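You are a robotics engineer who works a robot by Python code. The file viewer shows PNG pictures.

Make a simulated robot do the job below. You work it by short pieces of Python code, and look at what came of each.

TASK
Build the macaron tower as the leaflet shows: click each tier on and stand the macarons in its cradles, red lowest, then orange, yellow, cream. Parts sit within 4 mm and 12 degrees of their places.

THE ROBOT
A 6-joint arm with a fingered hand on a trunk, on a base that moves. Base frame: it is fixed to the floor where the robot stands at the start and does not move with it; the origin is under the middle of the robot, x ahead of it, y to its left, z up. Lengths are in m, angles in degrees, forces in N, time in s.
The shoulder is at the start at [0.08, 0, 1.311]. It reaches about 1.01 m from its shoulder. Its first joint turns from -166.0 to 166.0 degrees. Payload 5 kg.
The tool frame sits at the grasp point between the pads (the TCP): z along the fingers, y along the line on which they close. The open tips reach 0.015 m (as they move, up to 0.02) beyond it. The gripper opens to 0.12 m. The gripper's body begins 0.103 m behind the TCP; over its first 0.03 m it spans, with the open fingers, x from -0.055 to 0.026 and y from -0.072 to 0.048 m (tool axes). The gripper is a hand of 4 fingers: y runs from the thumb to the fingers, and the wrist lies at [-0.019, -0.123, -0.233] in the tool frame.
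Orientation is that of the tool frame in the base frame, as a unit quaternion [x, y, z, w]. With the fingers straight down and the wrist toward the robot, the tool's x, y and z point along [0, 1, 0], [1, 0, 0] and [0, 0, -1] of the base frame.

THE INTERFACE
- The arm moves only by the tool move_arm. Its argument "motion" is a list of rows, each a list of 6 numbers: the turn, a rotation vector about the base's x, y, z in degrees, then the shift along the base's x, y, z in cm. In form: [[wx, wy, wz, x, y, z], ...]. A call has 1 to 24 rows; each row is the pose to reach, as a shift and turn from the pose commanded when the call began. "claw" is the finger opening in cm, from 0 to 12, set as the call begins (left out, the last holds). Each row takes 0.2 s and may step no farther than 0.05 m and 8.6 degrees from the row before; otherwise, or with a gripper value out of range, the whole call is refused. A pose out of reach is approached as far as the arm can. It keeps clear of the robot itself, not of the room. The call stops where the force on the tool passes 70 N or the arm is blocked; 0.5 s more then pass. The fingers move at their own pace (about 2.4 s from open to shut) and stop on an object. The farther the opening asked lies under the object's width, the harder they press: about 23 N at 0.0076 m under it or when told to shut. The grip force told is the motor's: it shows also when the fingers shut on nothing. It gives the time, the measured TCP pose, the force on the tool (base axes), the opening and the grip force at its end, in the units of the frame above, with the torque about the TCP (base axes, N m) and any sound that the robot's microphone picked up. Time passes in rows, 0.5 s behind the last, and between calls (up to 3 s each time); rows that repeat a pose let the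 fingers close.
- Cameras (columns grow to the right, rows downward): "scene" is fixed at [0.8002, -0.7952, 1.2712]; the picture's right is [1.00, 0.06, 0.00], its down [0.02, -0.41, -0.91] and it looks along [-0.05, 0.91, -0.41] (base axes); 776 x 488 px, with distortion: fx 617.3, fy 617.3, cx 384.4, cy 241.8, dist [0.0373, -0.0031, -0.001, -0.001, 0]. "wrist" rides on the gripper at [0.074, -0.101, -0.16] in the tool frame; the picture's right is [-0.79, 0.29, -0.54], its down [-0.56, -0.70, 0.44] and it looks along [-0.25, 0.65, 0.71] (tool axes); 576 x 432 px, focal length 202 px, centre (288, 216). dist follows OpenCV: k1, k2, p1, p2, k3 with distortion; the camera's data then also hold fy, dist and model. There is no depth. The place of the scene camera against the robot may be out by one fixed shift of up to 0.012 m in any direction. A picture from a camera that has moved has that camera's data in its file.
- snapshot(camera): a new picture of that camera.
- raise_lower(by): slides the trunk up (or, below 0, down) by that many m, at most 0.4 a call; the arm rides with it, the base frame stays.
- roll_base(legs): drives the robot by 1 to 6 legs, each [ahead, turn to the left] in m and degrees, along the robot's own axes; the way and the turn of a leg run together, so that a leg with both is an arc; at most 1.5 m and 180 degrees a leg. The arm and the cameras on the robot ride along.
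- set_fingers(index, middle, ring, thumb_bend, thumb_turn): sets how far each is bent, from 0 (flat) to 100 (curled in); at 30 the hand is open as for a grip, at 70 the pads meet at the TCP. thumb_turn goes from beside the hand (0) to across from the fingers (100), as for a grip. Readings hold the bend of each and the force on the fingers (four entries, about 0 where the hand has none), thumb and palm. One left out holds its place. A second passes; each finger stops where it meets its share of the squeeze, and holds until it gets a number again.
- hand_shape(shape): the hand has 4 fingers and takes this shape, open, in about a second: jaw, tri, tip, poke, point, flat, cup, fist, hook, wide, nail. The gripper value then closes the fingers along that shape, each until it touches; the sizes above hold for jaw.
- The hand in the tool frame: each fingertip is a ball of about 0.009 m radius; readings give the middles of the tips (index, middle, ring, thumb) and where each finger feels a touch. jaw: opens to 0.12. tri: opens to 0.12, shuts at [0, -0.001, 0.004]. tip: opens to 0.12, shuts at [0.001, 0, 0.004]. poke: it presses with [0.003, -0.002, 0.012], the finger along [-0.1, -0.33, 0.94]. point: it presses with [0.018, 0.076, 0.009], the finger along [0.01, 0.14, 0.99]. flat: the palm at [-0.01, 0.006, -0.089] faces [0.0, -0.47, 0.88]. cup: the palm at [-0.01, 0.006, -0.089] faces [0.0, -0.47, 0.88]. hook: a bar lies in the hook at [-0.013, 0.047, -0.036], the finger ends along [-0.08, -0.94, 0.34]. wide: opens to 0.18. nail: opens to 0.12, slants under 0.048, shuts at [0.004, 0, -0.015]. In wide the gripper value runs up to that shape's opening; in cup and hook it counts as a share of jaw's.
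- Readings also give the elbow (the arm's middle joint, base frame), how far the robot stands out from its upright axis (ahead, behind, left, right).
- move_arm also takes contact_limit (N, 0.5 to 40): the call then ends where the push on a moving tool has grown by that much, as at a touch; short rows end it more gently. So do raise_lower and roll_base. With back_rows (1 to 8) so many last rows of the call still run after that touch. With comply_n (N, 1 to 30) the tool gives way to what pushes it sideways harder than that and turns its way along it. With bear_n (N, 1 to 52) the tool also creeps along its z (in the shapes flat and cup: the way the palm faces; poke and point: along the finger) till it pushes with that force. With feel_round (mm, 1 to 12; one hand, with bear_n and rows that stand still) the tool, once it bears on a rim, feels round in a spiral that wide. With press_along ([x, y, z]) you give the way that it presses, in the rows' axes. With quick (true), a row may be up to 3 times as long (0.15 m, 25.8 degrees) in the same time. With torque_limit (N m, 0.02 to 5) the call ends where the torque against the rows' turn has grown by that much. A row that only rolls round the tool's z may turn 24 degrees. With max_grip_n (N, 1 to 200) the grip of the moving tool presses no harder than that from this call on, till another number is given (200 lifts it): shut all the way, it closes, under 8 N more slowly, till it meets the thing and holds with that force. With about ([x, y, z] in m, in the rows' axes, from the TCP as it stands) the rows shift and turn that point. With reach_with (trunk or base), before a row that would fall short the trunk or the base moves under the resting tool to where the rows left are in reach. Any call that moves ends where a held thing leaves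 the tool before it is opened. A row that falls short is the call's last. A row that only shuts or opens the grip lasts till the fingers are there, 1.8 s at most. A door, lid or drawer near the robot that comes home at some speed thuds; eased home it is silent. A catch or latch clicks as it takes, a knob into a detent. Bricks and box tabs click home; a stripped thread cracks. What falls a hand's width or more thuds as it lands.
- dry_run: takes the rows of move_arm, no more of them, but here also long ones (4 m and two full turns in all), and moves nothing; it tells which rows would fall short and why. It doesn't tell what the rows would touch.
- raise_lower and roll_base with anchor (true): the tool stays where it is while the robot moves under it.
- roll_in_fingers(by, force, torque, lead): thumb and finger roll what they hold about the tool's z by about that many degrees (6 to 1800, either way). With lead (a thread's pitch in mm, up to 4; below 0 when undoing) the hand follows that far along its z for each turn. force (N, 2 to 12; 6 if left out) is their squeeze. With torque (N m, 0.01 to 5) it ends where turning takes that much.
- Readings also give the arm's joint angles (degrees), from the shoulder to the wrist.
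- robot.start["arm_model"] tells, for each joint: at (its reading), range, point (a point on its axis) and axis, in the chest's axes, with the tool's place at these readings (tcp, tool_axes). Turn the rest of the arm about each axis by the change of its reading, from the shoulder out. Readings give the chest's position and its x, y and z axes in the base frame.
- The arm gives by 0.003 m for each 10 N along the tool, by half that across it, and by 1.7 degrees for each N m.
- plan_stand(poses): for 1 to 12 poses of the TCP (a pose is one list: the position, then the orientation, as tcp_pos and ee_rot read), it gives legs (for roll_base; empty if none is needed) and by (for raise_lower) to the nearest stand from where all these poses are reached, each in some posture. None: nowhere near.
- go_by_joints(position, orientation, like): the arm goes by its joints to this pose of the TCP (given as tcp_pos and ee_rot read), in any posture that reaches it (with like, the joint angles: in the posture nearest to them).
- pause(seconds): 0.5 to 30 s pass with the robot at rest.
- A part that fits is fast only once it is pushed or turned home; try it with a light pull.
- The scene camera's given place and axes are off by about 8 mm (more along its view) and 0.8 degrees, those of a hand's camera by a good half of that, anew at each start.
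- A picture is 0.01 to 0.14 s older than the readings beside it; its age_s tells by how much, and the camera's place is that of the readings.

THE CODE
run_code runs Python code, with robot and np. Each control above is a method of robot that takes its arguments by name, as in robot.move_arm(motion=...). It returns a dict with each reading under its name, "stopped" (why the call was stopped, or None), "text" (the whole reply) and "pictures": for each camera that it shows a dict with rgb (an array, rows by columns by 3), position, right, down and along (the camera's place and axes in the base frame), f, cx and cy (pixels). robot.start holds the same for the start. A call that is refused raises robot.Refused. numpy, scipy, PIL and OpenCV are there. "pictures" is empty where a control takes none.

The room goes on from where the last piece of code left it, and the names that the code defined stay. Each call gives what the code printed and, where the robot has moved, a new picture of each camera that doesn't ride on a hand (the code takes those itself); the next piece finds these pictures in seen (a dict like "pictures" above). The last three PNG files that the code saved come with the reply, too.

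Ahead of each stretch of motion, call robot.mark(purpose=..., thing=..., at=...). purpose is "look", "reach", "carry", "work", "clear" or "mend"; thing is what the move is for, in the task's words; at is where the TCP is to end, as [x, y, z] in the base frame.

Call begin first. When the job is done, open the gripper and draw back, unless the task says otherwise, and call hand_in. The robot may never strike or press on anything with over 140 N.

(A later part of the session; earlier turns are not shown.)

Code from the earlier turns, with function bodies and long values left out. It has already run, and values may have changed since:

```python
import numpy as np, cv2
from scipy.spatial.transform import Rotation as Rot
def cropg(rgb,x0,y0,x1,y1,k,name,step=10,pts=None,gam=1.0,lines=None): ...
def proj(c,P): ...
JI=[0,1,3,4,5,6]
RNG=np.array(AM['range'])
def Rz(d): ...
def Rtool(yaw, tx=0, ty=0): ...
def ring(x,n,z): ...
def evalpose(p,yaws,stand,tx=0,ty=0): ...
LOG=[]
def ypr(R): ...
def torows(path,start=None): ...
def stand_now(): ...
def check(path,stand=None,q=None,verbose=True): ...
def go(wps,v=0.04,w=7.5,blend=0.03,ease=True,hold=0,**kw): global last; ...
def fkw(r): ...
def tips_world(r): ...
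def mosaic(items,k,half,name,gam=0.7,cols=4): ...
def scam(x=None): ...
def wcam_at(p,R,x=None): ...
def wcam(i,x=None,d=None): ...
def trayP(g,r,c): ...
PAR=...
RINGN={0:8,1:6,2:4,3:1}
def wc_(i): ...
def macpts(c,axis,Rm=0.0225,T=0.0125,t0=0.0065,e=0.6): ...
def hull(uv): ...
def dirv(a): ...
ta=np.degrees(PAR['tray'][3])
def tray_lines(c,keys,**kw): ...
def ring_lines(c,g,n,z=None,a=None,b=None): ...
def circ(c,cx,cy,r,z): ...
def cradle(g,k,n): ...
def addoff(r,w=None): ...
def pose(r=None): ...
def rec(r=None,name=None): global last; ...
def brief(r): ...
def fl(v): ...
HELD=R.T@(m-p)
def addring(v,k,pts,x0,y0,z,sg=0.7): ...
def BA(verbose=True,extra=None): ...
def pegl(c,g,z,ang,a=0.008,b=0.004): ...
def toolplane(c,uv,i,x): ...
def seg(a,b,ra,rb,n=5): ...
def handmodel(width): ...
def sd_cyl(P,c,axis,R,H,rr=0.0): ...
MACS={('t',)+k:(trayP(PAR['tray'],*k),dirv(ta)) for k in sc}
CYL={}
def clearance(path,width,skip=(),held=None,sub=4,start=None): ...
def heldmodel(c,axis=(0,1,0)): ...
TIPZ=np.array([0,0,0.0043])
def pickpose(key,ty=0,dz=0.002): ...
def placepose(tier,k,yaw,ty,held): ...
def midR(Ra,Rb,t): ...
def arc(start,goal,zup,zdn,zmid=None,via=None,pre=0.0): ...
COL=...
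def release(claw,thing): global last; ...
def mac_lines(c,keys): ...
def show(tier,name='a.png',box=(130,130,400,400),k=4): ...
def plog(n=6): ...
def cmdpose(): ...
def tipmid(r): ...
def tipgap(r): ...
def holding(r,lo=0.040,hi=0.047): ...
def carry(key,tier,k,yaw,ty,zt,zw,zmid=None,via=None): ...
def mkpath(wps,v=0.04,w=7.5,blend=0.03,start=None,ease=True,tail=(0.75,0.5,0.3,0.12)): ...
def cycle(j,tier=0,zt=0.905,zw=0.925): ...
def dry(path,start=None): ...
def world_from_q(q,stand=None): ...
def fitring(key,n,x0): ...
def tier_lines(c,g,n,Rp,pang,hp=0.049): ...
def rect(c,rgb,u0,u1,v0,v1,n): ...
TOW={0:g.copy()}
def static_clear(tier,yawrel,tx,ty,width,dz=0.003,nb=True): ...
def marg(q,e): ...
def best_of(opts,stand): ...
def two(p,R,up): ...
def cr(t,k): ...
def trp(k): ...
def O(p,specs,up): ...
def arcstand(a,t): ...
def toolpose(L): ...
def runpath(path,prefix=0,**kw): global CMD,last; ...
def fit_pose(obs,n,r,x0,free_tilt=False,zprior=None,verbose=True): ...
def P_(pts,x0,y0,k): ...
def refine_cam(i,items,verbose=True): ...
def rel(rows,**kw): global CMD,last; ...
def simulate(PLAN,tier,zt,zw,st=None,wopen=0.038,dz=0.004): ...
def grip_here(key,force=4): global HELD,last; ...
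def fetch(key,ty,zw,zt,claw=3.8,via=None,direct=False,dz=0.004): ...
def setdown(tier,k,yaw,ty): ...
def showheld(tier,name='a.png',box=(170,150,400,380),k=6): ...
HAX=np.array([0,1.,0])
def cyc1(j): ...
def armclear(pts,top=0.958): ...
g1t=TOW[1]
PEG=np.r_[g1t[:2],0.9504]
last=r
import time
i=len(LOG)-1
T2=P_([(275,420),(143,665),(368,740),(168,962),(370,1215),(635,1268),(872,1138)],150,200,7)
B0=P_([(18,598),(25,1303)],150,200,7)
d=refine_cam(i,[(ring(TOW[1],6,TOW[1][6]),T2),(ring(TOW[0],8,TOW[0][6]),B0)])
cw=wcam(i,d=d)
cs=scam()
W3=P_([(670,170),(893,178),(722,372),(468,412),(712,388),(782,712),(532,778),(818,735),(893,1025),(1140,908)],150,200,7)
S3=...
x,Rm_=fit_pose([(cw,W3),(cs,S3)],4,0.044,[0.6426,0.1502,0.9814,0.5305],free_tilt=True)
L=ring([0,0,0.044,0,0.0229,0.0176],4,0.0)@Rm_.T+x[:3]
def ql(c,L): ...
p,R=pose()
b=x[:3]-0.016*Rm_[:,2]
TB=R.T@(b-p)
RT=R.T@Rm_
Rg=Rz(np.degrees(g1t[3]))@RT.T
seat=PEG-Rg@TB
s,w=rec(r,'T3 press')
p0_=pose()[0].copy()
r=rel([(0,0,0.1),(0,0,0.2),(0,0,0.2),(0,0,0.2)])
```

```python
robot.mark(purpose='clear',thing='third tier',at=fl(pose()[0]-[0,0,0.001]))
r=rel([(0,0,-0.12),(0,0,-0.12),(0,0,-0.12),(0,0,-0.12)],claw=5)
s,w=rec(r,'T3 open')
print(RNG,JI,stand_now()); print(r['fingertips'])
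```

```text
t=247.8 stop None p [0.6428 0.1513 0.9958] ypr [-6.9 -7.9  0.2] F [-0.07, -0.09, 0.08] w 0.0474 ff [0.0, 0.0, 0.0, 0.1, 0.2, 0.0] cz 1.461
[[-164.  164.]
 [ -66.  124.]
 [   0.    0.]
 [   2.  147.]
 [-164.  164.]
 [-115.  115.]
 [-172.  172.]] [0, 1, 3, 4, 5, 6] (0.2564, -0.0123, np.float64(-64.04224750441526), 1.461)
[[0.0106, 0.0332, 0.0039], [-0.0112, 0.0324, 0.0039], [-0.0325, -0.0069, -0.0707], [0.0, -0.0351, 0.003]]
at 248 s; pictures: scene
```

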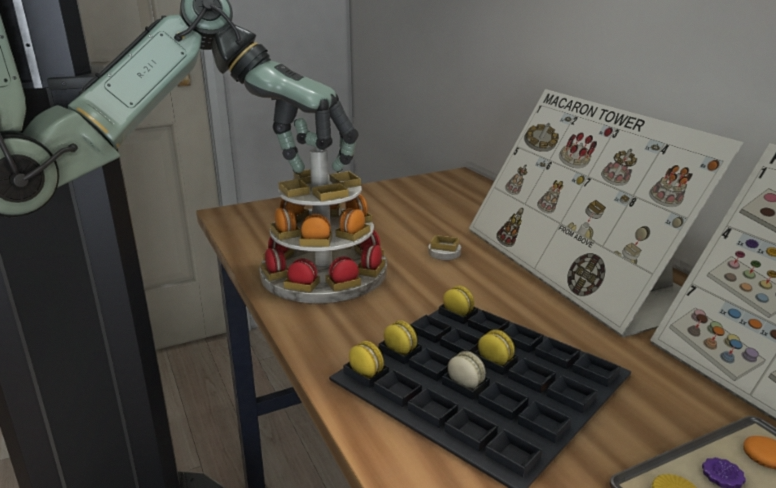

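```python
i=len(LOG)-1
TOW[2]=np.r_[PEG[:2],0.044,g1t[3],0.0229,0.0176,0.9665]
cw=wcam(i)
cropg(LOG[i]['w']['rgb'],150,200,350,400,6,'a.png',gam=0.7,step=20,lines=ring_lines(cw,TOW[2],4)+ring_lines(cw,TOW[1],6))
for k in ['T3','T3p','post1','peg1']: CYL.pop(k,None)
cx,cy=TOW[2][:2]
CYL['post1']=(cx,cy,0.8,0.9505,0.0137);CYL['pl2']=(cx,cy,0.9505,0.9665,0.068);CYL['post2']=(cx,cy,0.8,1.0185,0.0137);CYL['peg2']=(cx,cy,0.8,1.0255,0.008)
def rpick(key,ty,dz=0.003,yaw=None):
    R=Rtool(ta-90 if yaw is None else yaw,0,ty); return MACS[('t',)+key][0]+[0,0,dz]-R@TIPZ,R
st0=stand_now()
YK=[(0,0),(1,0),(2,2),(3,0)]
def evalstand(st,verbose=False):
    out={}
    for k in range(4):
        a=30.4+90*k; b=(-99,None)
        for yaw in (a-90,a+90):
            yaw=(yaw+180)%360-180
            if yaw<-100: continue
            inward=np.cos(np.radians(yaw+90-a))>0  # curled fingers toward the post
            for ty in ((-10,-15,-20,-25) if inward else (10,5,0,-5,-10,-15)):
                g,R,cen,_=placepose(2,k,yaw,ty,TIPZ+[0,0,0.003])
                m,_=best_of([('x',[(g,R),(g+[0,0,0.06],R)])],st)
                if m>b[0]: b=(m,(round(yaw),ty))
        out[k]=b
    return out
t0=time.time()
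for back in (0,0.1,0.2,0.3):
    for zc in (1.40,1.47,1.55):
        st=(st0[0]-back*np.cos(np.radians(st0[2])),st0[1]-back*np.sin(np.radians(st0[2])),st0[2],zc)
        print(back,zc,evalstand(st))
print(time.time()-t0)
```

```text
0 1.4 {0: (-18.7, (120, -15)), 1: (3.0, (30, -25)), 2: (-15.5, (120, -25)), 3: (3.6, (30, -15))}
0 1.47 {0: (-2.2, (120, -15)), 1: (14.1, (30, -15)), 2: (1.9, (120, -25)), 3: (13.1, (30, 10))}
0 1.55 {0: (8.3, (120, -15)), 1: (25.5, (30, -25)), 2: (12.4, (120, -25)), 3: (21.9, (30, 10))}
0.1 1.4 {0: (-30.2, (120, -15)), 1: (5.6, (30, -25)), 2: (-30.9, (120, -25)), 3: (5.3, (30, -15))}
0.1 1.47 {0: (-15.0, (120, -15)), 1: (11.8, (30, -25)), 2: (-12.4, (-60, 10)), 3: (14.4, (30, 0))}
0.1 1.55 {0: (1.8, (120, -15)), 1: (21.0, (30, -25)), 2: (5.3, (-60, 10)), 3: (22.9, (30, 0))}
0.2 1.4 {0: (-30.6, (-60, -10)), 1: (5.0, (30, -15)), 2: (-17.1, (-60, 10)), 3: (6.6, (30, -15))}
0.2 1.47 {0: (-15.2, (-60, -10)), 1: (11.5, (30, -10)), 2: (3.1, (-60, 10)), 3: (17.2, (30, -10))}
0.2 1.55 {0: (1.8, (-60, -10)), 1: (20.3, (30, -10)), 2: (15.4, (-60, 10)), 3: (20.4, (30, 10))}
0.3 1.4 {0: (-14.8, (-60, -10)), 1: (9.1, (30, -20)), 2: (-2.3, (-60, 10)), 3: (8.5, (30, -15))}
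0.3 1.47 {0: (0.3, (-60, -10)), 1: (16.8, (30, -10)), 2: (10.5, (-60, 10)), 3: (20.0, (30, -15))}
0.3 1.55 {0: (9.5, (-60, -10)), 1: (13.3, (30, -10)), 2: (18.9, (-60, 5)), 3: (23.7, (30, 0))}
18.501415491104126
at 248 s; pictures: a.png
```

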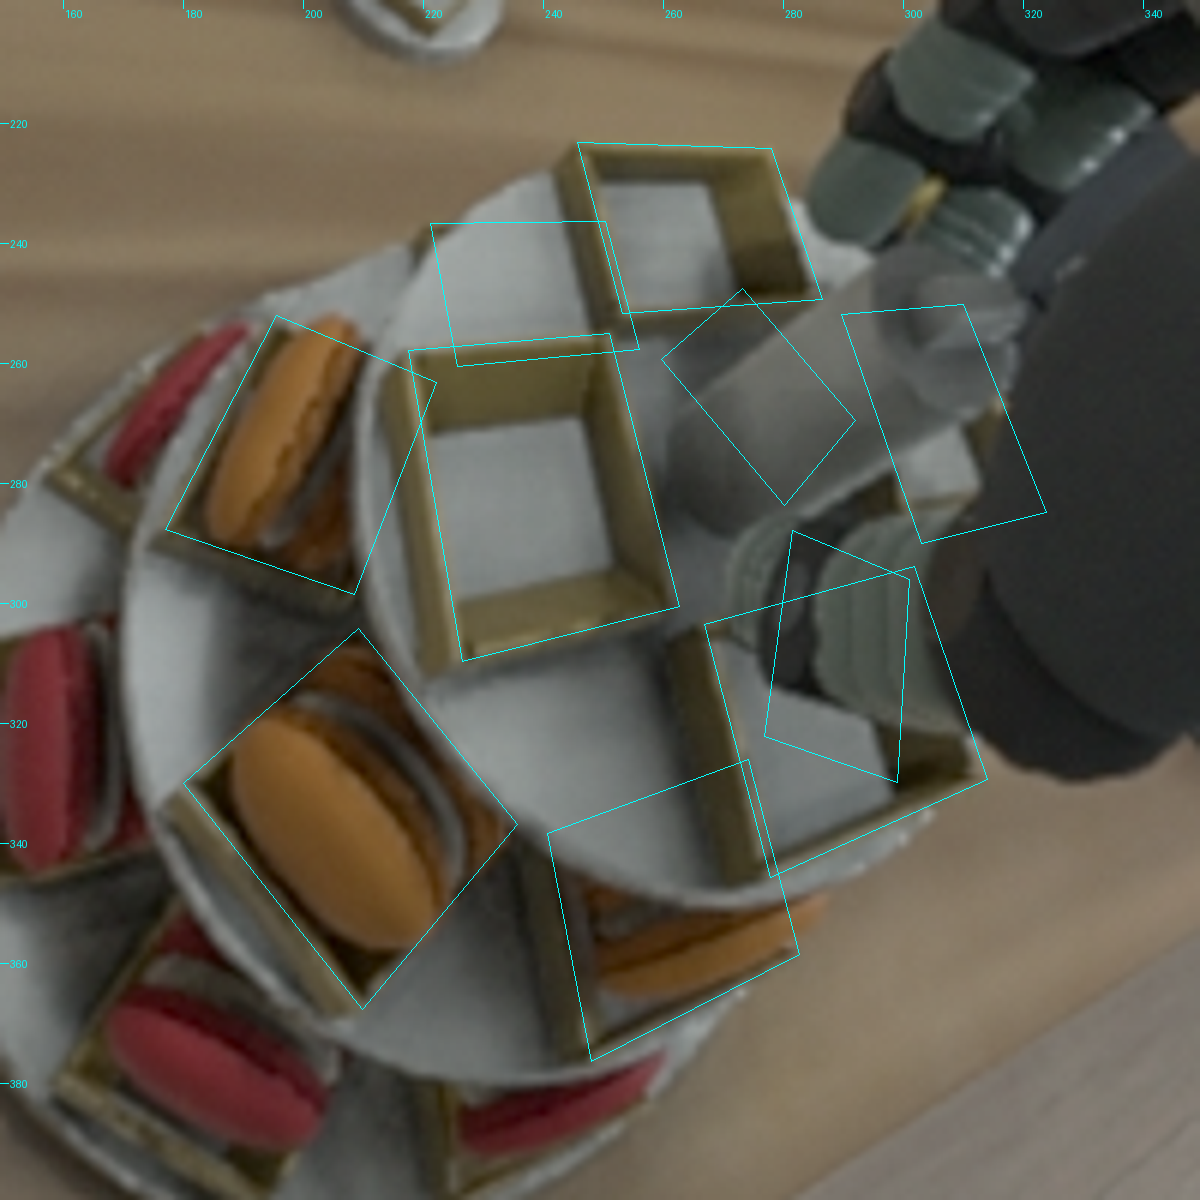

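```python
def rpick(key,ty,dz=0.003,tx=0):
    R=Rtool(ta-90,tx,ty); return MACS[('t',)+key][0]+[0,0,dz]-R@TIPZ,R
def rplace(tier,k,yaw,ty,held,tx=0):
    n=RINGN[tier]; c,a=cradle(TOW[tier],k,n); R0=Rtool(a+round((yaw-a)/90)*90,0,0)
    R=Rot.from_rotvec(R0[:,0]*np.radians(tx)).as_matrix()@Rtool(a+round((yaw-a)/90)*90,0,ty)
    cen=c+[0,0,TOW[tier][6]-0.012+0.0225]
    return cen-R@held,R,cen,a
def yawof(R): return ypr(R)[0]
def arc2(start,goal,zup,zdn,via=None,pre=0.0,f0=0.0,f1=1.0,fv=0.5):
    (p,R),(g,Rg)=start,goal
    w=[(np.r_[p[:2],zup],midR(R,Rg,f0))]
    if via is not None: w.append((np.array(via,float),midR(R,Rg,fv)))
    return w+[(np.r_[g[:2],zdn],midR(R,Rg,f1)),(g+[0,0,pre],Rg)]
def sim2(PLAN,zc=1.55,st=None,q=None,wopen=0.054):
    save=dict(MACS); sd=stand_now()[:3]+(zc,); p,R=pose(); st=st or (p+[0,0,zc-stand_now()[3]],R); q=last['joint angles'] if q is None else q
    try:
        for key,ty,k,yaw,o in PLAN:
            pk=rpick(key,ty); path=mkpath(arc2(st,pk,o.get('zback',1.06),0.875,via=o.get('vback')),start=st,blend=0.03,w=o.get('w',8.2))
            m=check(path,sd,q,False); q=m[3]
            print(key,'reach rows',len(path),'marg %.1f err %.4f ez %.2f'%(m[0],m[2],m[1]),np.round(q[JI]),clearance(path,wopen,start=st,skip=['pl2']))
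            c0,ax=MACS.pop(('t',)+key); held=pk[1].T@(c0-pk[0]); hax=pk[1].T@ax; g,R,cen,a=rplace(2,k,yaw,ty,held,o.get('tx',0))
            path=mkpath(arc2(pk,(g,R),0.885,o.get('zw',1.04),via=o.get('via')),start=pk,blend=0.03,w=o.get('w',8.2))
            m=check(path,sd,q,False); q=m[3]
            print('   ->',k,'rows',len(path),'marg %.1f err %.4f ez %.2f'%(m[0],m[2],m[1]),np.round(q[JI]),clearance(path,0.043,start=pk,held=heldmodel(held,hax),skip=['pl2']),clearance(path[:-5],0.043,start=pk,held=heldmodel(held,hax))[0])
            MACS[('c',2,k)]=(cen,dirv(a)); st=(g,R)
    finally:
        MACS.clear(); MACS.update(save)
    return st,q
sd=stand_now()[:3]+(1.55,)
for key in YK:
    print(key,[(ty,best_of([('x',[rpick(key,ty)])],sd)[0]) for ty in (10,0,-10,-15,-20,-25)])
for k,yaw in ((0,120),(2,120),(1,30),(3,30)):
    for tx in (0,-8):
        out=[]
        for ty in (10,0,-10,-15,-20,-25):
            g,R,_,_=rplace(2,k,yaw,ty,TIPZ+[0,0,0.003],tx)
            out.append((ty,best_of([('x',[(g,R),(g+[0,0,0.06],R)])],sd)[0]))
        print(k,yaw,tx,out)
for ty in (0,-10,-15,-20,-25): print(ty,static_clear(2,-90,0,ty,0.054),static_clear(2,90,0,ty,0.054))
```

```text
(0, 0) [(10, 9.4), (0, 12.6), (-10, 37.6), (-15, 39.8), (-20, 42.0), (-25, 38.9)]
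(1, 0) [(10, 15.2), (0, 40.1), (-10, 44.8), (-15, 43.1), (-20, 40.1), (-25, 37.5)]
(2, 2) [(10, 34.6), (0, 41.8), (-10, 31.1), (-15, 22.2), (-20, -0.1), (-25, -5.3)]
(3, 0) [(10, 51.4), (0, 47.0), (-10, 35.6), (-15, 26.9), (-20, 12.0), (-25, -4.0)]
0 120 0 [(10, -9.5), (0, -0.7), (-10, 5.1), (-15, 8.3), (-20, 11.9), (-25, 15.7)]
0 120 -8 [(10, -7.7), (0, 0.5), (-10, 5.9), (-15, 9.1), (-20, 12.4), (-25, 16.1)]
2 120 0 [(10, -22.3), (0, -11.2), (-10, 0.9), (-15, 4.5), (-20, 8.3), (-25, 12.4)]
2 120 -8 [(10, -20.6), (0, -9.9), (-10, 1.2), (-15, 4.5), (-20, 8.0), (-25, 11.7)]
1 30 0 [(10, 20.5), (0, 20.2), (-10, 21.5), (-15, 22.8), (-20, 24.5), (-25, 25.5)]
1 30 -8 [(10, 19.0), (0, 18.5), (-10, 19.9), (-15, 21.2), (-20, 23.0), (-25, 25.3)]
3 30 0 [(10, 21.9), (0, 20.0), (-10, 19.6), (-15, 20.1), (-20, 21.0), (-25, 22.3)]
3 30 -8 [(10, 20.5), (0, 18.3), (-10, 18.0), (-15, 18.6), (-20, 19.6), (-25, 21.0)]
0 {'post': 0.2, 'peg': -2.8, 'cradle': 9.7, 'nb+1': 12.2, 'nb-1': 12.6} {'post': 32.1, 'peg': 35.5, 'cradle': 9.7, 'nb+1': 11.8, 'nb-1': 12.2}
-10 {'post': 7.5, 'peg': 6.6, 'cradle': 9.7, 'nb+1': 12.2, 'nb-1': 12.6} {'post': 26.0, 'peg': 29.4, 'cradle': 9.7, 'nb+1': 9.7, 'nb-1': 11.5}
-15 {'post': 11.3, 'peg': 11.4, 'cradle': 9.7, 'nb+1': 12.2, 'nb-1': 12.6} {'post': 22.1, 'peg': 26.9, 'cradle': 9.7, 'nb+1': 8.3, 'nb-1': 10.7}
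-20 {'post': 15.2, 'peg': 16.2, 'cradle': 9.7, 'nb+1': 12.3, 'nb-1': 12.6} {'post': 18.1, 'peg': 25.0, 'cradle': 9.7, 'nb+1': 6.4, 'nb-1': 9.6}
-25 {'post': 19.2, 'peg': 21.0, 'cradle': 9.6, 'nb+1': 12.3, 'nb-1': 12.5} {'post': 14.2, 'peg': 21.5, 'cradle': 9.6, 'nb+1': 4.4, 'nb-1': 8.1}
at 248 s; pictures: none, as the robot has not moved
```

```python
PLAN=[((2,2),-5,3,30,dict(zback=1.085,vback=None,via=(0.78,0.0,1.03),zw=1.04)),
      ((1,0),-20,0,120,dict(zback=1.04,vback=(0.75,0.02,1.02),via=(0.76,0.04,1.03),zw=1.04)),
      ((0,0),-22,2,120,dict(zback=1.05,vback=(0.75,0.02,1.03),via=(0.64,0.0,1.03),zw=1.04)),
      ((3,0),-15,1,30,dict(zback=1.06,vback=(0.72,0.04,1.05),via=(0.74,0.16,1.06),zw=1.07))]
st,q=sim2(PLAN)
```

```text
(2, 2) reach rows 15 marg 19.2 err 0.0000 ez 1.14 [-70.  25.  49. -36. -55.  59.] [(('t', 2, 2), 4.3), ('peg2', 20.5), ('post2', 22.5)]
   -> 3 rows 15 marg 21.2 err 0.0001 ez 1.14 [-91. -10. 119.  -2. -72.  -5.] [('post2', 17.3), ('post1', 20.0), ('peg2', 23.0)] (('t', 1, 2), 34.3)
(1, 0) reach rows 14 marg 21.3 err 0.0001 ez 1.14 [-79.  12.  67. -42. -75.  58.] [(('t', 1, 0), 4.3), (('c', 2, 3), 5.1), ('post2', 30.2)]
   -> 0 rows 25 marg 14.1 err 0.0000 ez 1.14 [ -81.    6.  101.   41.  -96. -102.] [(('c', 2, 3), 9.6), ('post2', 17.3), ('post1', 20.0)] ('post2', 21.6)
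(0, 0) reach rows 25 marg 11.6 err 0.0001 ez 1.14 [-75.   5.  76. -43. -74.  52.] [(('t', 0, 0), 4.3), (('c', 2, 0), 5.1), (('c', 2, 3), 11.5)]
   -> 2 rows 25 marg 12.2 err 0.0000 ez 1.14 [ -77.   -7.  115.   42.  -97. -106.] [(('c', 2, 3), 13.0), ('post2', 15.4), ('peg2', 16.0)] ('post2', 21.2)
(3, 0) reach rows 26 marg 10.2 err 0.0001 ez 1.14 [-86.  31.  39. -42. -68.  72.] [(('t', 3, 0), 4.3), (('c', 2, 2), 5.1), (('c', 2, 3), 12.9)]
   -> 1 rows 17 marg 18.2 err 0.0001 ez 1.14 [-115.   -8.  116.  -24.  -77.   14.] [('peg2', 9.1), ('post2', 9.7), (('c', 2, 2), 13.0)] ('peg2', 18.3)
at 248 s; pictures: none, as the robot has not moved
```

```python
robot.mark(purpose='clear',thing='third tier',at=fl(pose()[0]+[0,0,0.089]))
r=robot.raise_lower(by=0.089); last=r; CMD=None; addoff(r); brief(r); s,w=rec(r,'T3 left')
# verify that the yellow macarons and the cap still stand where measured
cs=scam()
cropg(s['rgb'],330,220,560,410,5,'a.png',gam=0.8,step=20,lines=mac_lines(cs,[k for k in MACS if k[0]=='t'])+ring_lines(cs,PAR['ring3'],1))
cropg(s['rgb'],250,130,400,310,6,'b.png',gam=0.8,step=20,lines=ring_lines(cs,TOW[2],4)+ring_lines(cs,TOW[1],6)+ring_lines(cs,TOW[0],8))
```

```text
t=249.3 stop None p [0.6443 0.1508 1.0828] ypr [-6.9 -7.9  0.2] F [-0.4, -1.4, -0.4] w 0.052 ff [0.0, 0.0, 0.0, 0.1, 0.0, 0.1] cz 1.5469
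at 249 s; pictures: scene, a.png, b.png
```

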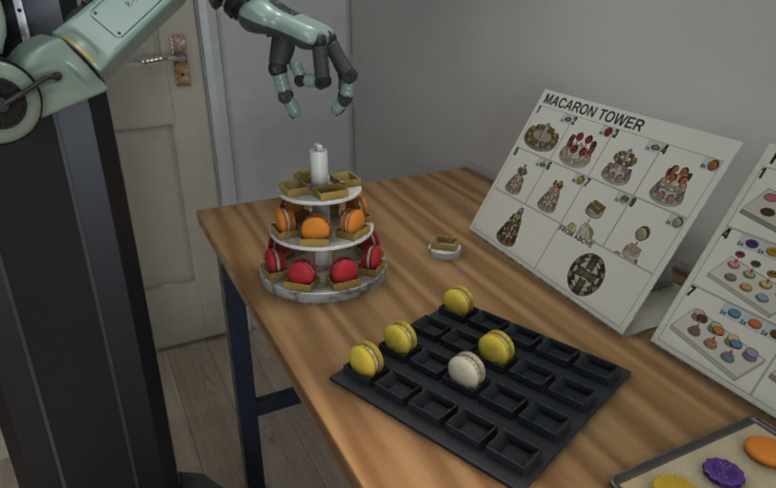

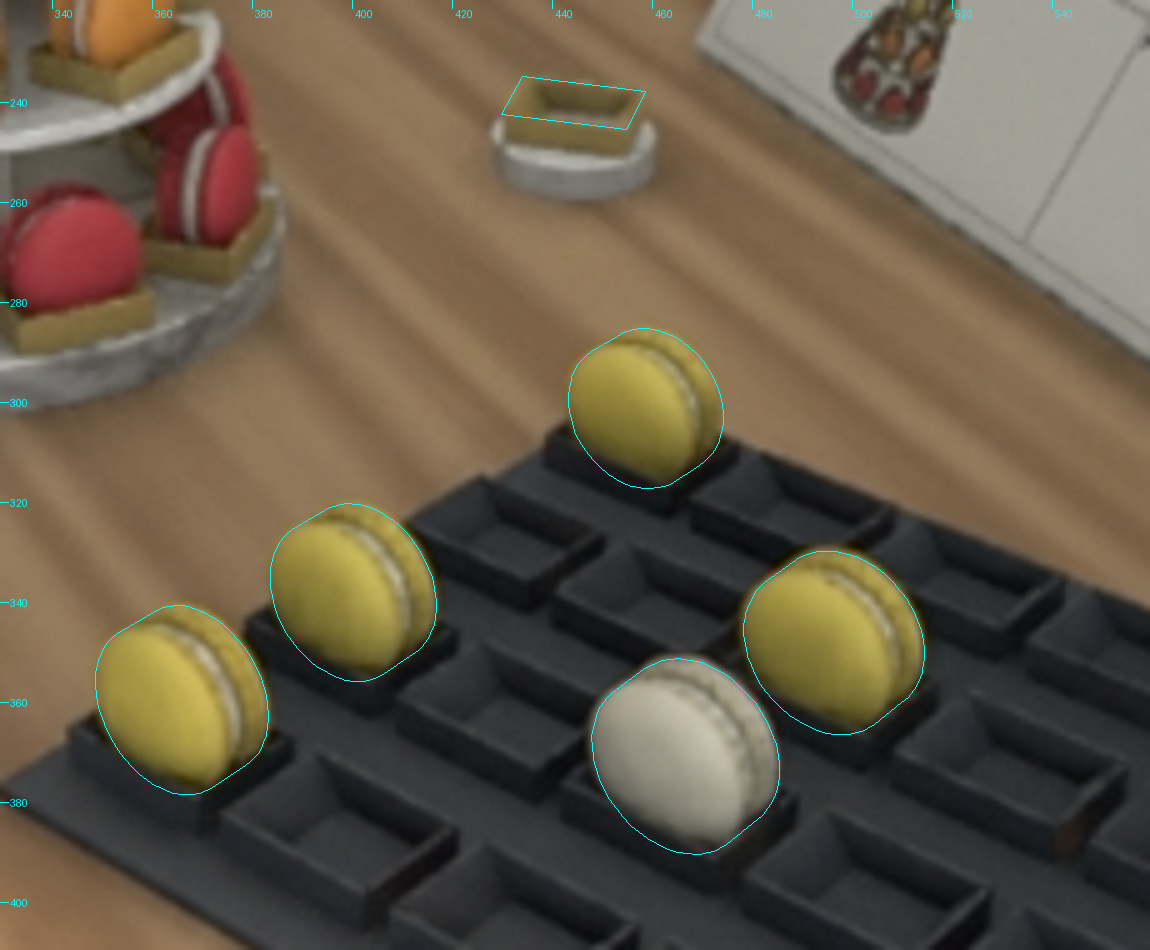

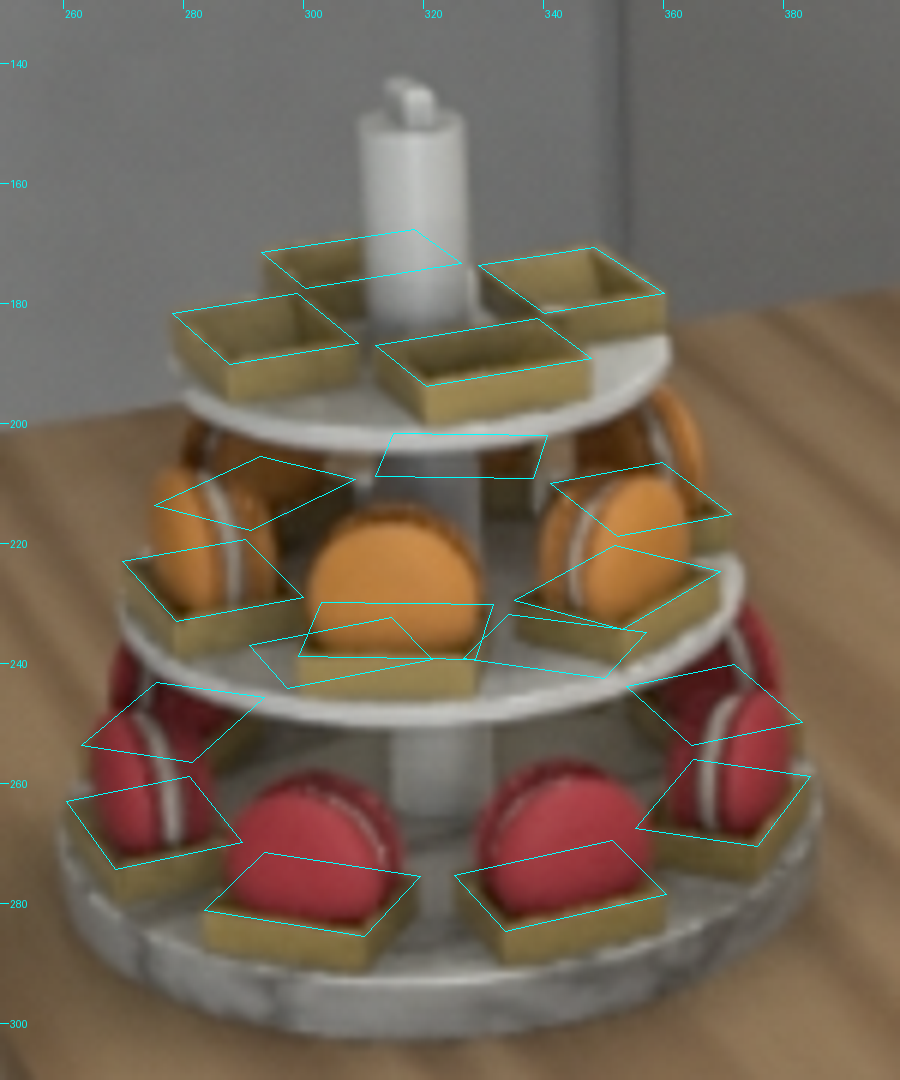

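```python
iT3=len(LOG)-1
TAIL=(0.7,0.4,0.15)
def fetch2(key,ty,zback,vback=None,claw=5.4,f0=0.0,f1=1.0,w=8.2,shape=None):
    global last
    pk=rpick(key,ty); robot.mark(purpose='reach',thing=COL[key]+' macaron',at=fl(pk[0]))
    if shape:
        r=robot.hand_shape(shape=shape); last=r
    st=pose()
    wps=arc2(st,pk,zback,0.875,via=vback,f0=f0,f1=f1)
    if abs(zback-st[0][2])<0.005: wps=wps[1:]
    path=mkpath(wps,blend=0.03,w=w,tail=TAIL if w>8.25 else (0.75,0.5,0.3,0.12))
    print(clearance(path,claw/100,skip=['pl2']))
    r=runpath(path,claw=claw); assert r['stopped'] is None
    rec(r,'at %s'%(key,)); p,R=pose(); e=R.T@(p-pk[0]); print('pick err (tool) mm',e*1e3,r['fingertips']); assert np.abs(e).max()<0.004
p,R=pose()
fetch2((2,2),-5,p[2],vback=(0.76,0.03,1.03),shape='tip')
i=len(LOG)-1; c=wcam(i)
cropg(LOG[i]['w']['rgb'],170,150,400,380,5,'a.png',gam=0.6,step=20,lines=mac_lines(c,[k for k in MACS if k[0]=='t']))
cropg(LOG[i]['s']['rgb'],430,270,570,410,8,'b.png',gam=0.7,step=20,lines=mac_lines(scam(),[k for k in MACS if k[0]=='t']),pts=proj(scam(),tips_world(last)[[0,3]]))
```

```text
[(('t', 2, 2), 4.3), ('peg2', 29.8), (('t', 1, 2), 30.4)]
t=253.6 stop None p [ 0.9089 -0.1077  0.8356] ypr [-39.3   0.2  -4.9] F [-0.1, 0.7, -0.3] w 0.0531 ff [0.0, 0.0, 0.1, 0.0, 0.1, 0.0] cz 1.5469
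pick err (tool) mm [-0.2181  0.9022 -0.3313] [[-0.0007, 0.0359, 0.0051], [-0.0105, -0.0041, -0.0544], [-0.0335, -0.0078, -0.0648], [-0.0001, -0.0373, 0.0041]]
at 254 s; pictures: scene, a.png, b.png
```

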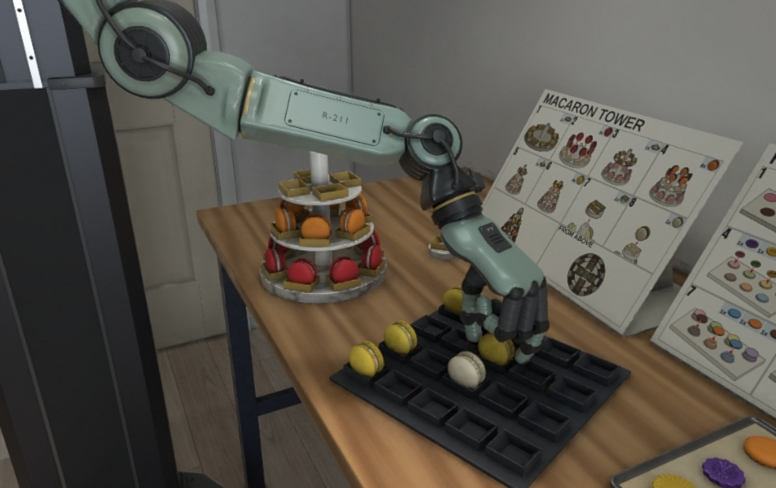

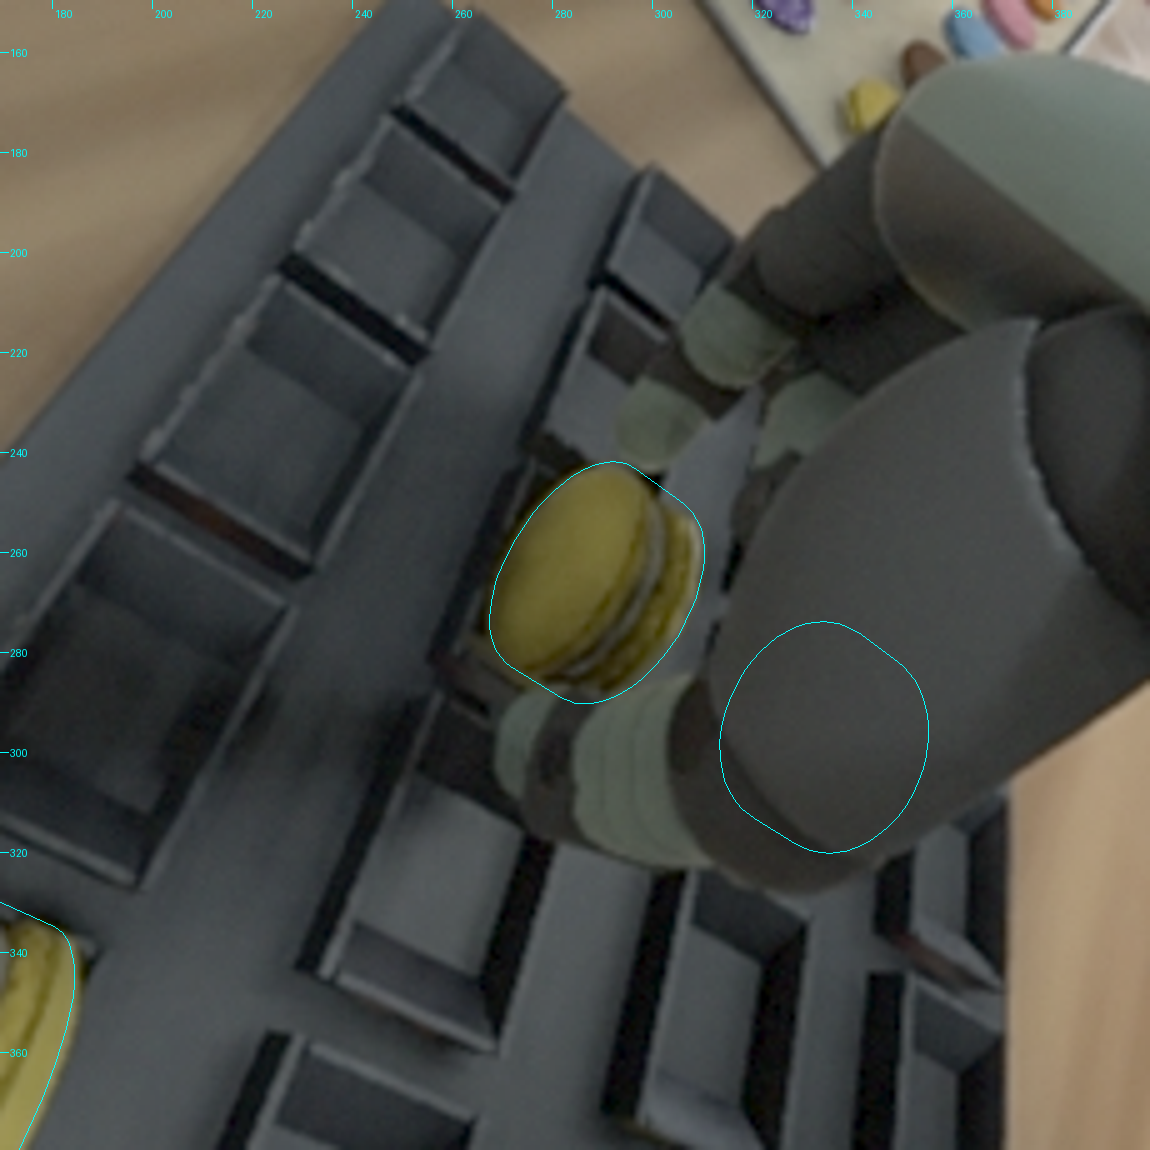

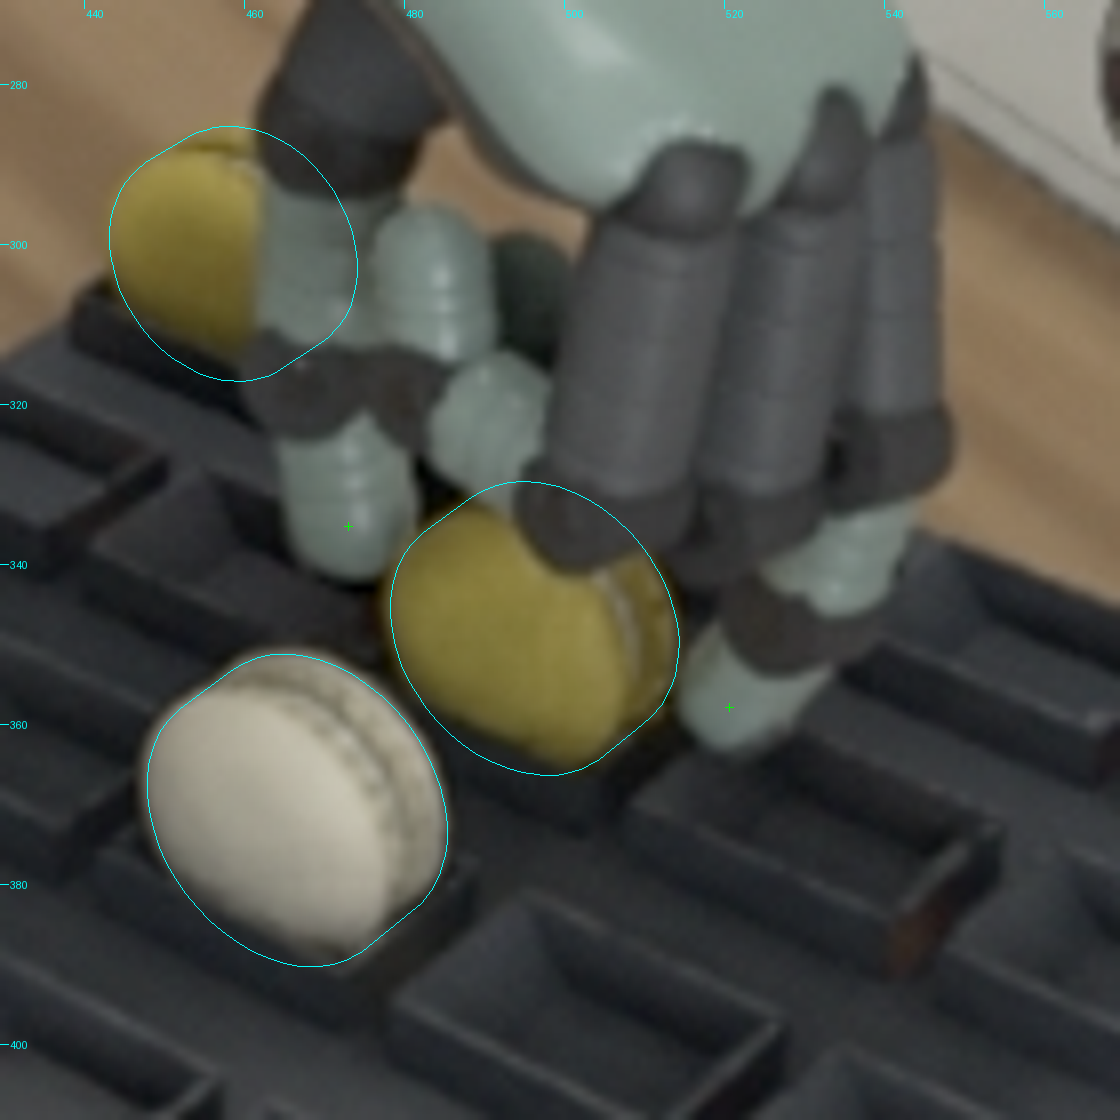

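```python
def holding2(r): return holding(r,0.055,0.066)
def grip2(key,force=4):
    global last,HELD,HAX
    r=robot.move_arm(motion=[[0.]*6],claw=0,max_grip_n=force); last=r; brief(r); rec(r,'grip'); print('gap',tipgap(r),r['fingertips'])
    assert holding2(r)
    p,R=pose(); c0,ax=MACS.pop(('t',)+key); HELD=R.T@(c0-p); HAX=R.T@ax; print('held before mid',HELD*1e3); HELD[1]=tipmid(r)[1]; print('held',HELD*1e3,HAX)
grip2((2,2))
i=len(LOG)-1; c=wcam(i); p,R=toolpose(LOG[i])
cropg(LOG[i]['w']['rgb'],230,200,350,320,9,'a.png',gam=0.6,step=20,lines=[hull(proj(c,macpts(p+R@HELD,R@HAX,T=0.0138)))])
cropg(LOG[i]['s']['rgb'],430,270,570,410,8,'b.png',gam=0.7,step=20,lines=[hull(proj(scam(),macpts(p+R@HELD,R@HAX,T=0.0138)))],pts=proj(scam(),tips_world(last)[[0,3]]))
```

```text
t=254.9 stop None p [ 0.9101 -0.1075  0.8371] ypr [-39.3   0.1  -4.8] F [0.04, 0.22, 0.15] w 0.0374 ff [4.0, 0.0, 0.0, 0.0, 4.2, 0.0] cz 1.5469
   > touch: [[-0.0002, 0.0211, 0.0058], -, -, [-0.0004, -0.0214, 0.0056]]
gap 0.05750565189613974 [[0.0005, 0.0277, 0.0045], [-0.0117, -0.0053, -0.0603], [-0.0335, -0.0084, -0.0708], [-0.0002, -0.0298, 0.0041]]
held before mid [-0.2632 -1.585   9.1846]
held [-0.2632 -1.05    9.1846] [ 0.9965 -0.0046 -0.0834]
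at 255 s; pictures: scene, a.png, b.png
```

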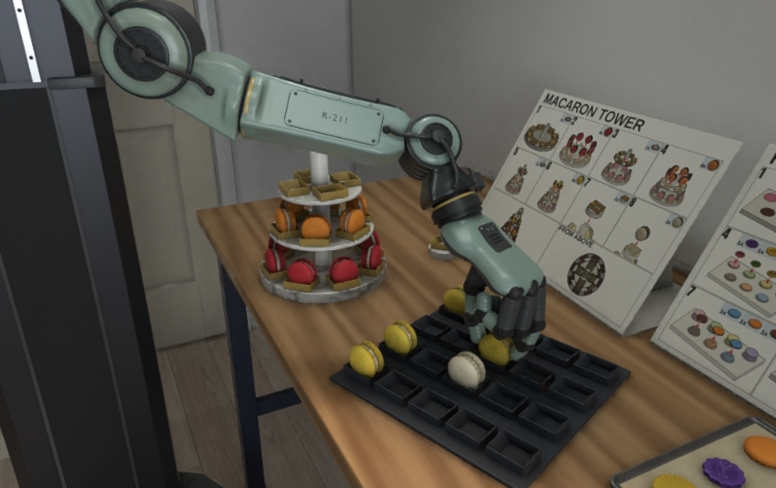

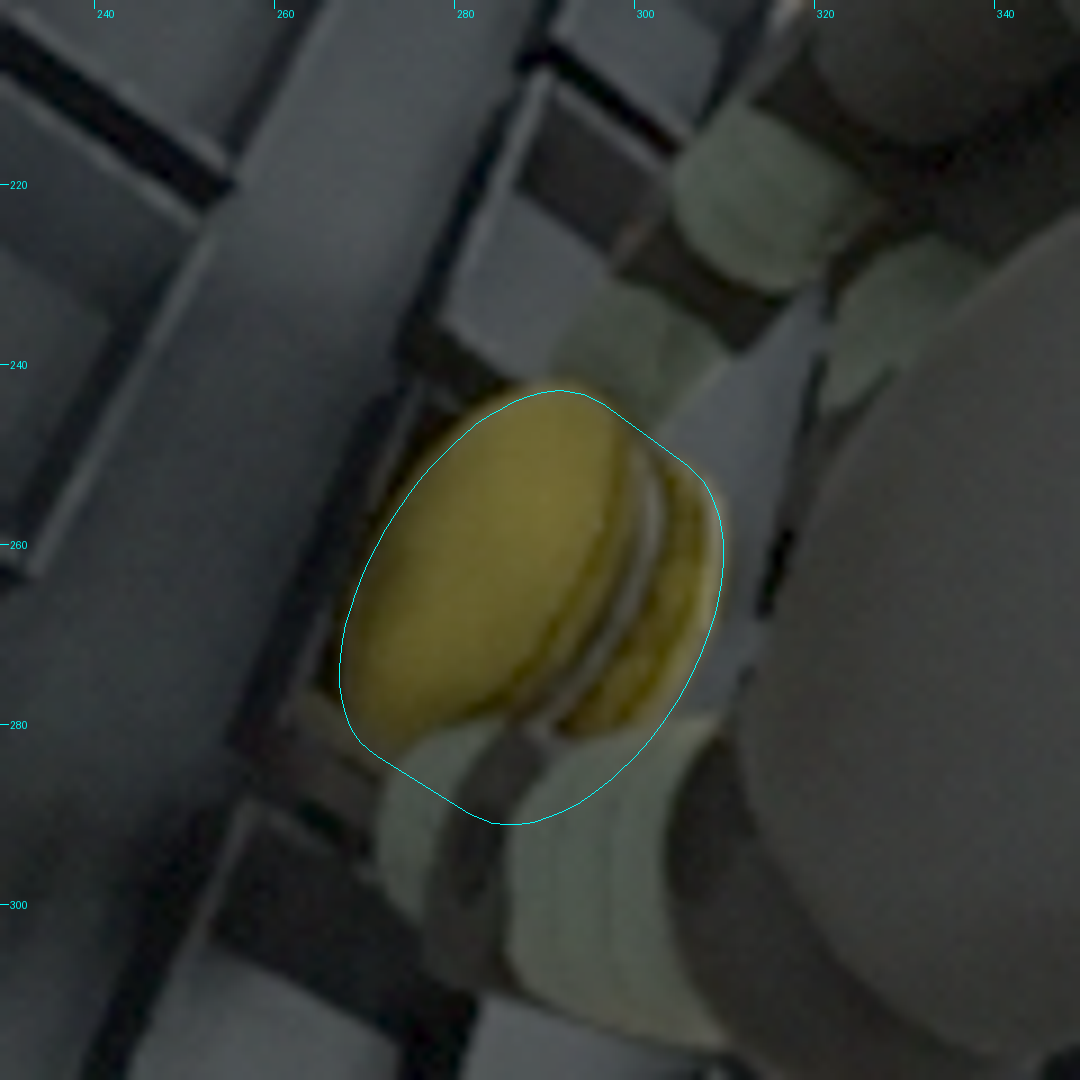

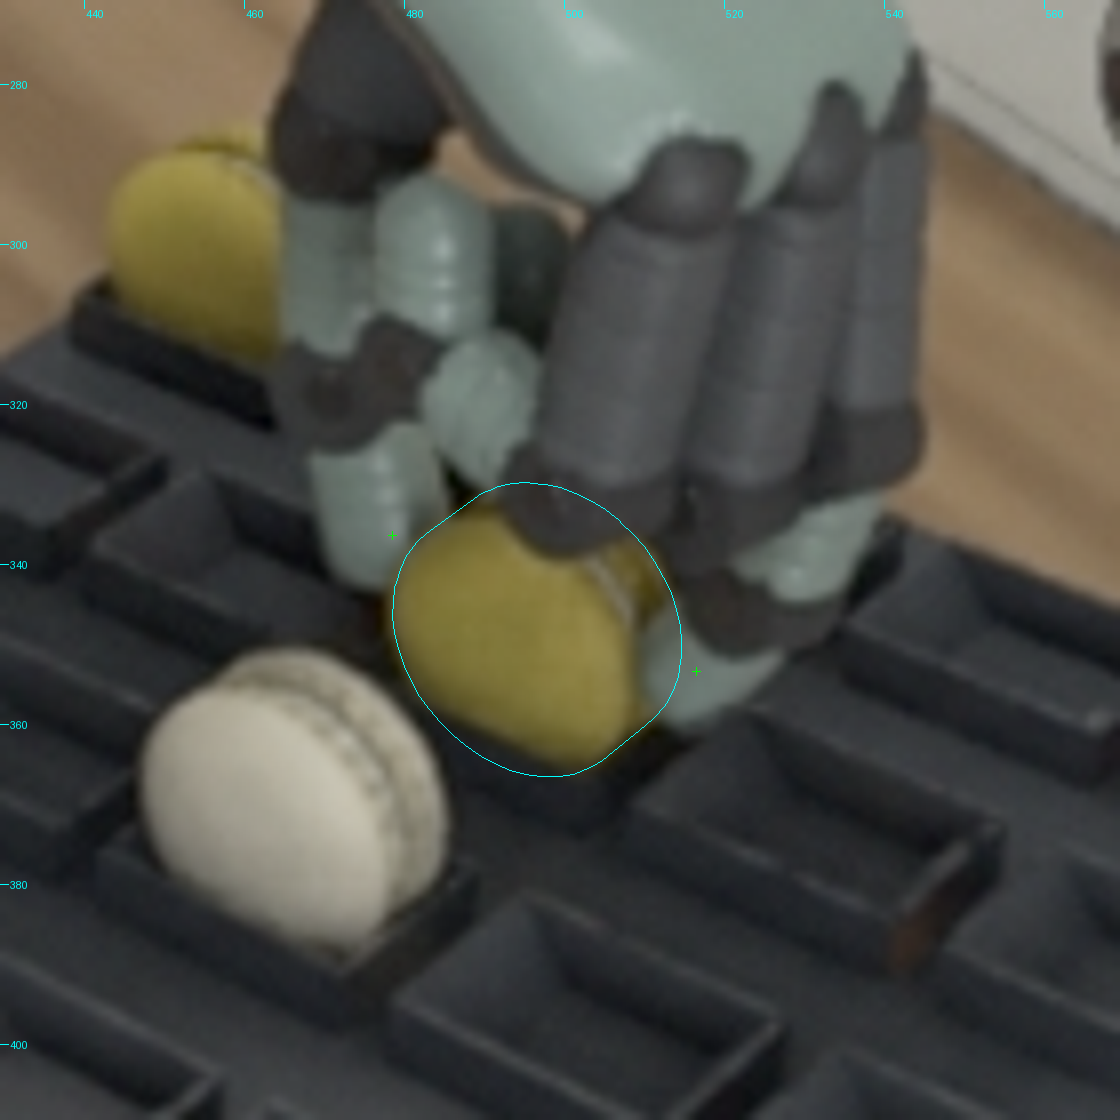

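```python
def carry2(key,tier,k,yaw,ty,zw,via,w=8.2,f0=0.0,f1=1.0,fv=0.5,zt=0.885):
    g,R,cen,a=rplace(tier,k,yaw,ty,HELD); robot.mark(purpose='carry',thing=COL[key]+' macaron',at=fl(g))
    path=mkpath(arc2(pose(),(g,R),zt,zw,via=via,pre=0.017,f0=f0,f1=f1,fv=fv),blend=0.03,w=w,tail=TAIL if w>8.25 else (0.75,0.5,0.3,0.12))
    print(len(path),clearance(path,0.040,held=heldmodel(HELD,HAX)))
    r=runpath(path); assert r['stopped'] is None
    rec(r,'over %d %d'%(tier,k)); print('gap',tipgap(r)); assert holding2(r); HELD[1]=tipmid(r)[1]
    p,_=pose(); print('over err mm',(p-g)*1e3)
def show2(tier):
    i=len(LOG)-1; c=wcam(i); p,R=toolpose(LOG[i]); H=macpts(p+R@HELD,R@HAX,T=0.0138)
    cropg(LOG[i]['w']['rgb'],210,190,370,350,7,'a.png',gam=0.6,step=20,lines=mac_lines(c,[q for q in MACS if q[:2]==('c',tier)])+ring_lines(c,TOW[tier],RINGN[tier])+[hull(proj(c,H))])
    cropg(LOG[i]['s']['rgb'],260,100,390,230,8,'b.png',gam=0.8,step=20,lines=mac_lines(scam(),[q for q in MACS if q[:2]==('c',tier)])+ring_lines(scam(),TOW[tier],RINGN[tier])+[hull(proj(scam(),H))])
carry2((2,2),2,3,30,-5,1.04,(0.78,0.0,1.02))
show2(2)
```

```text
15 [('pl2', 5.0), ('post2', 17.2), ('peg2', 22.9)]
t=258.4 stop None p [0.6662 0.1148 1.0016] ypr [30.5 -0.2 -5. ] F [-0.1, 0.2, -0.3] w 0.0372 ff [4.1, 0.0, 0.0, 0.0, 4.1, 0.1] cz 1.5469
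   > touch: [[0.0, 0.0208, 0.0062], -, -, [-0.0006, -0.0221, 0.0059]]
gap 0.0572311104208192
over err mm [ 0.0869  0.7315 15.5244]
at 258 s; pictures: scene, a.png, b.png
```

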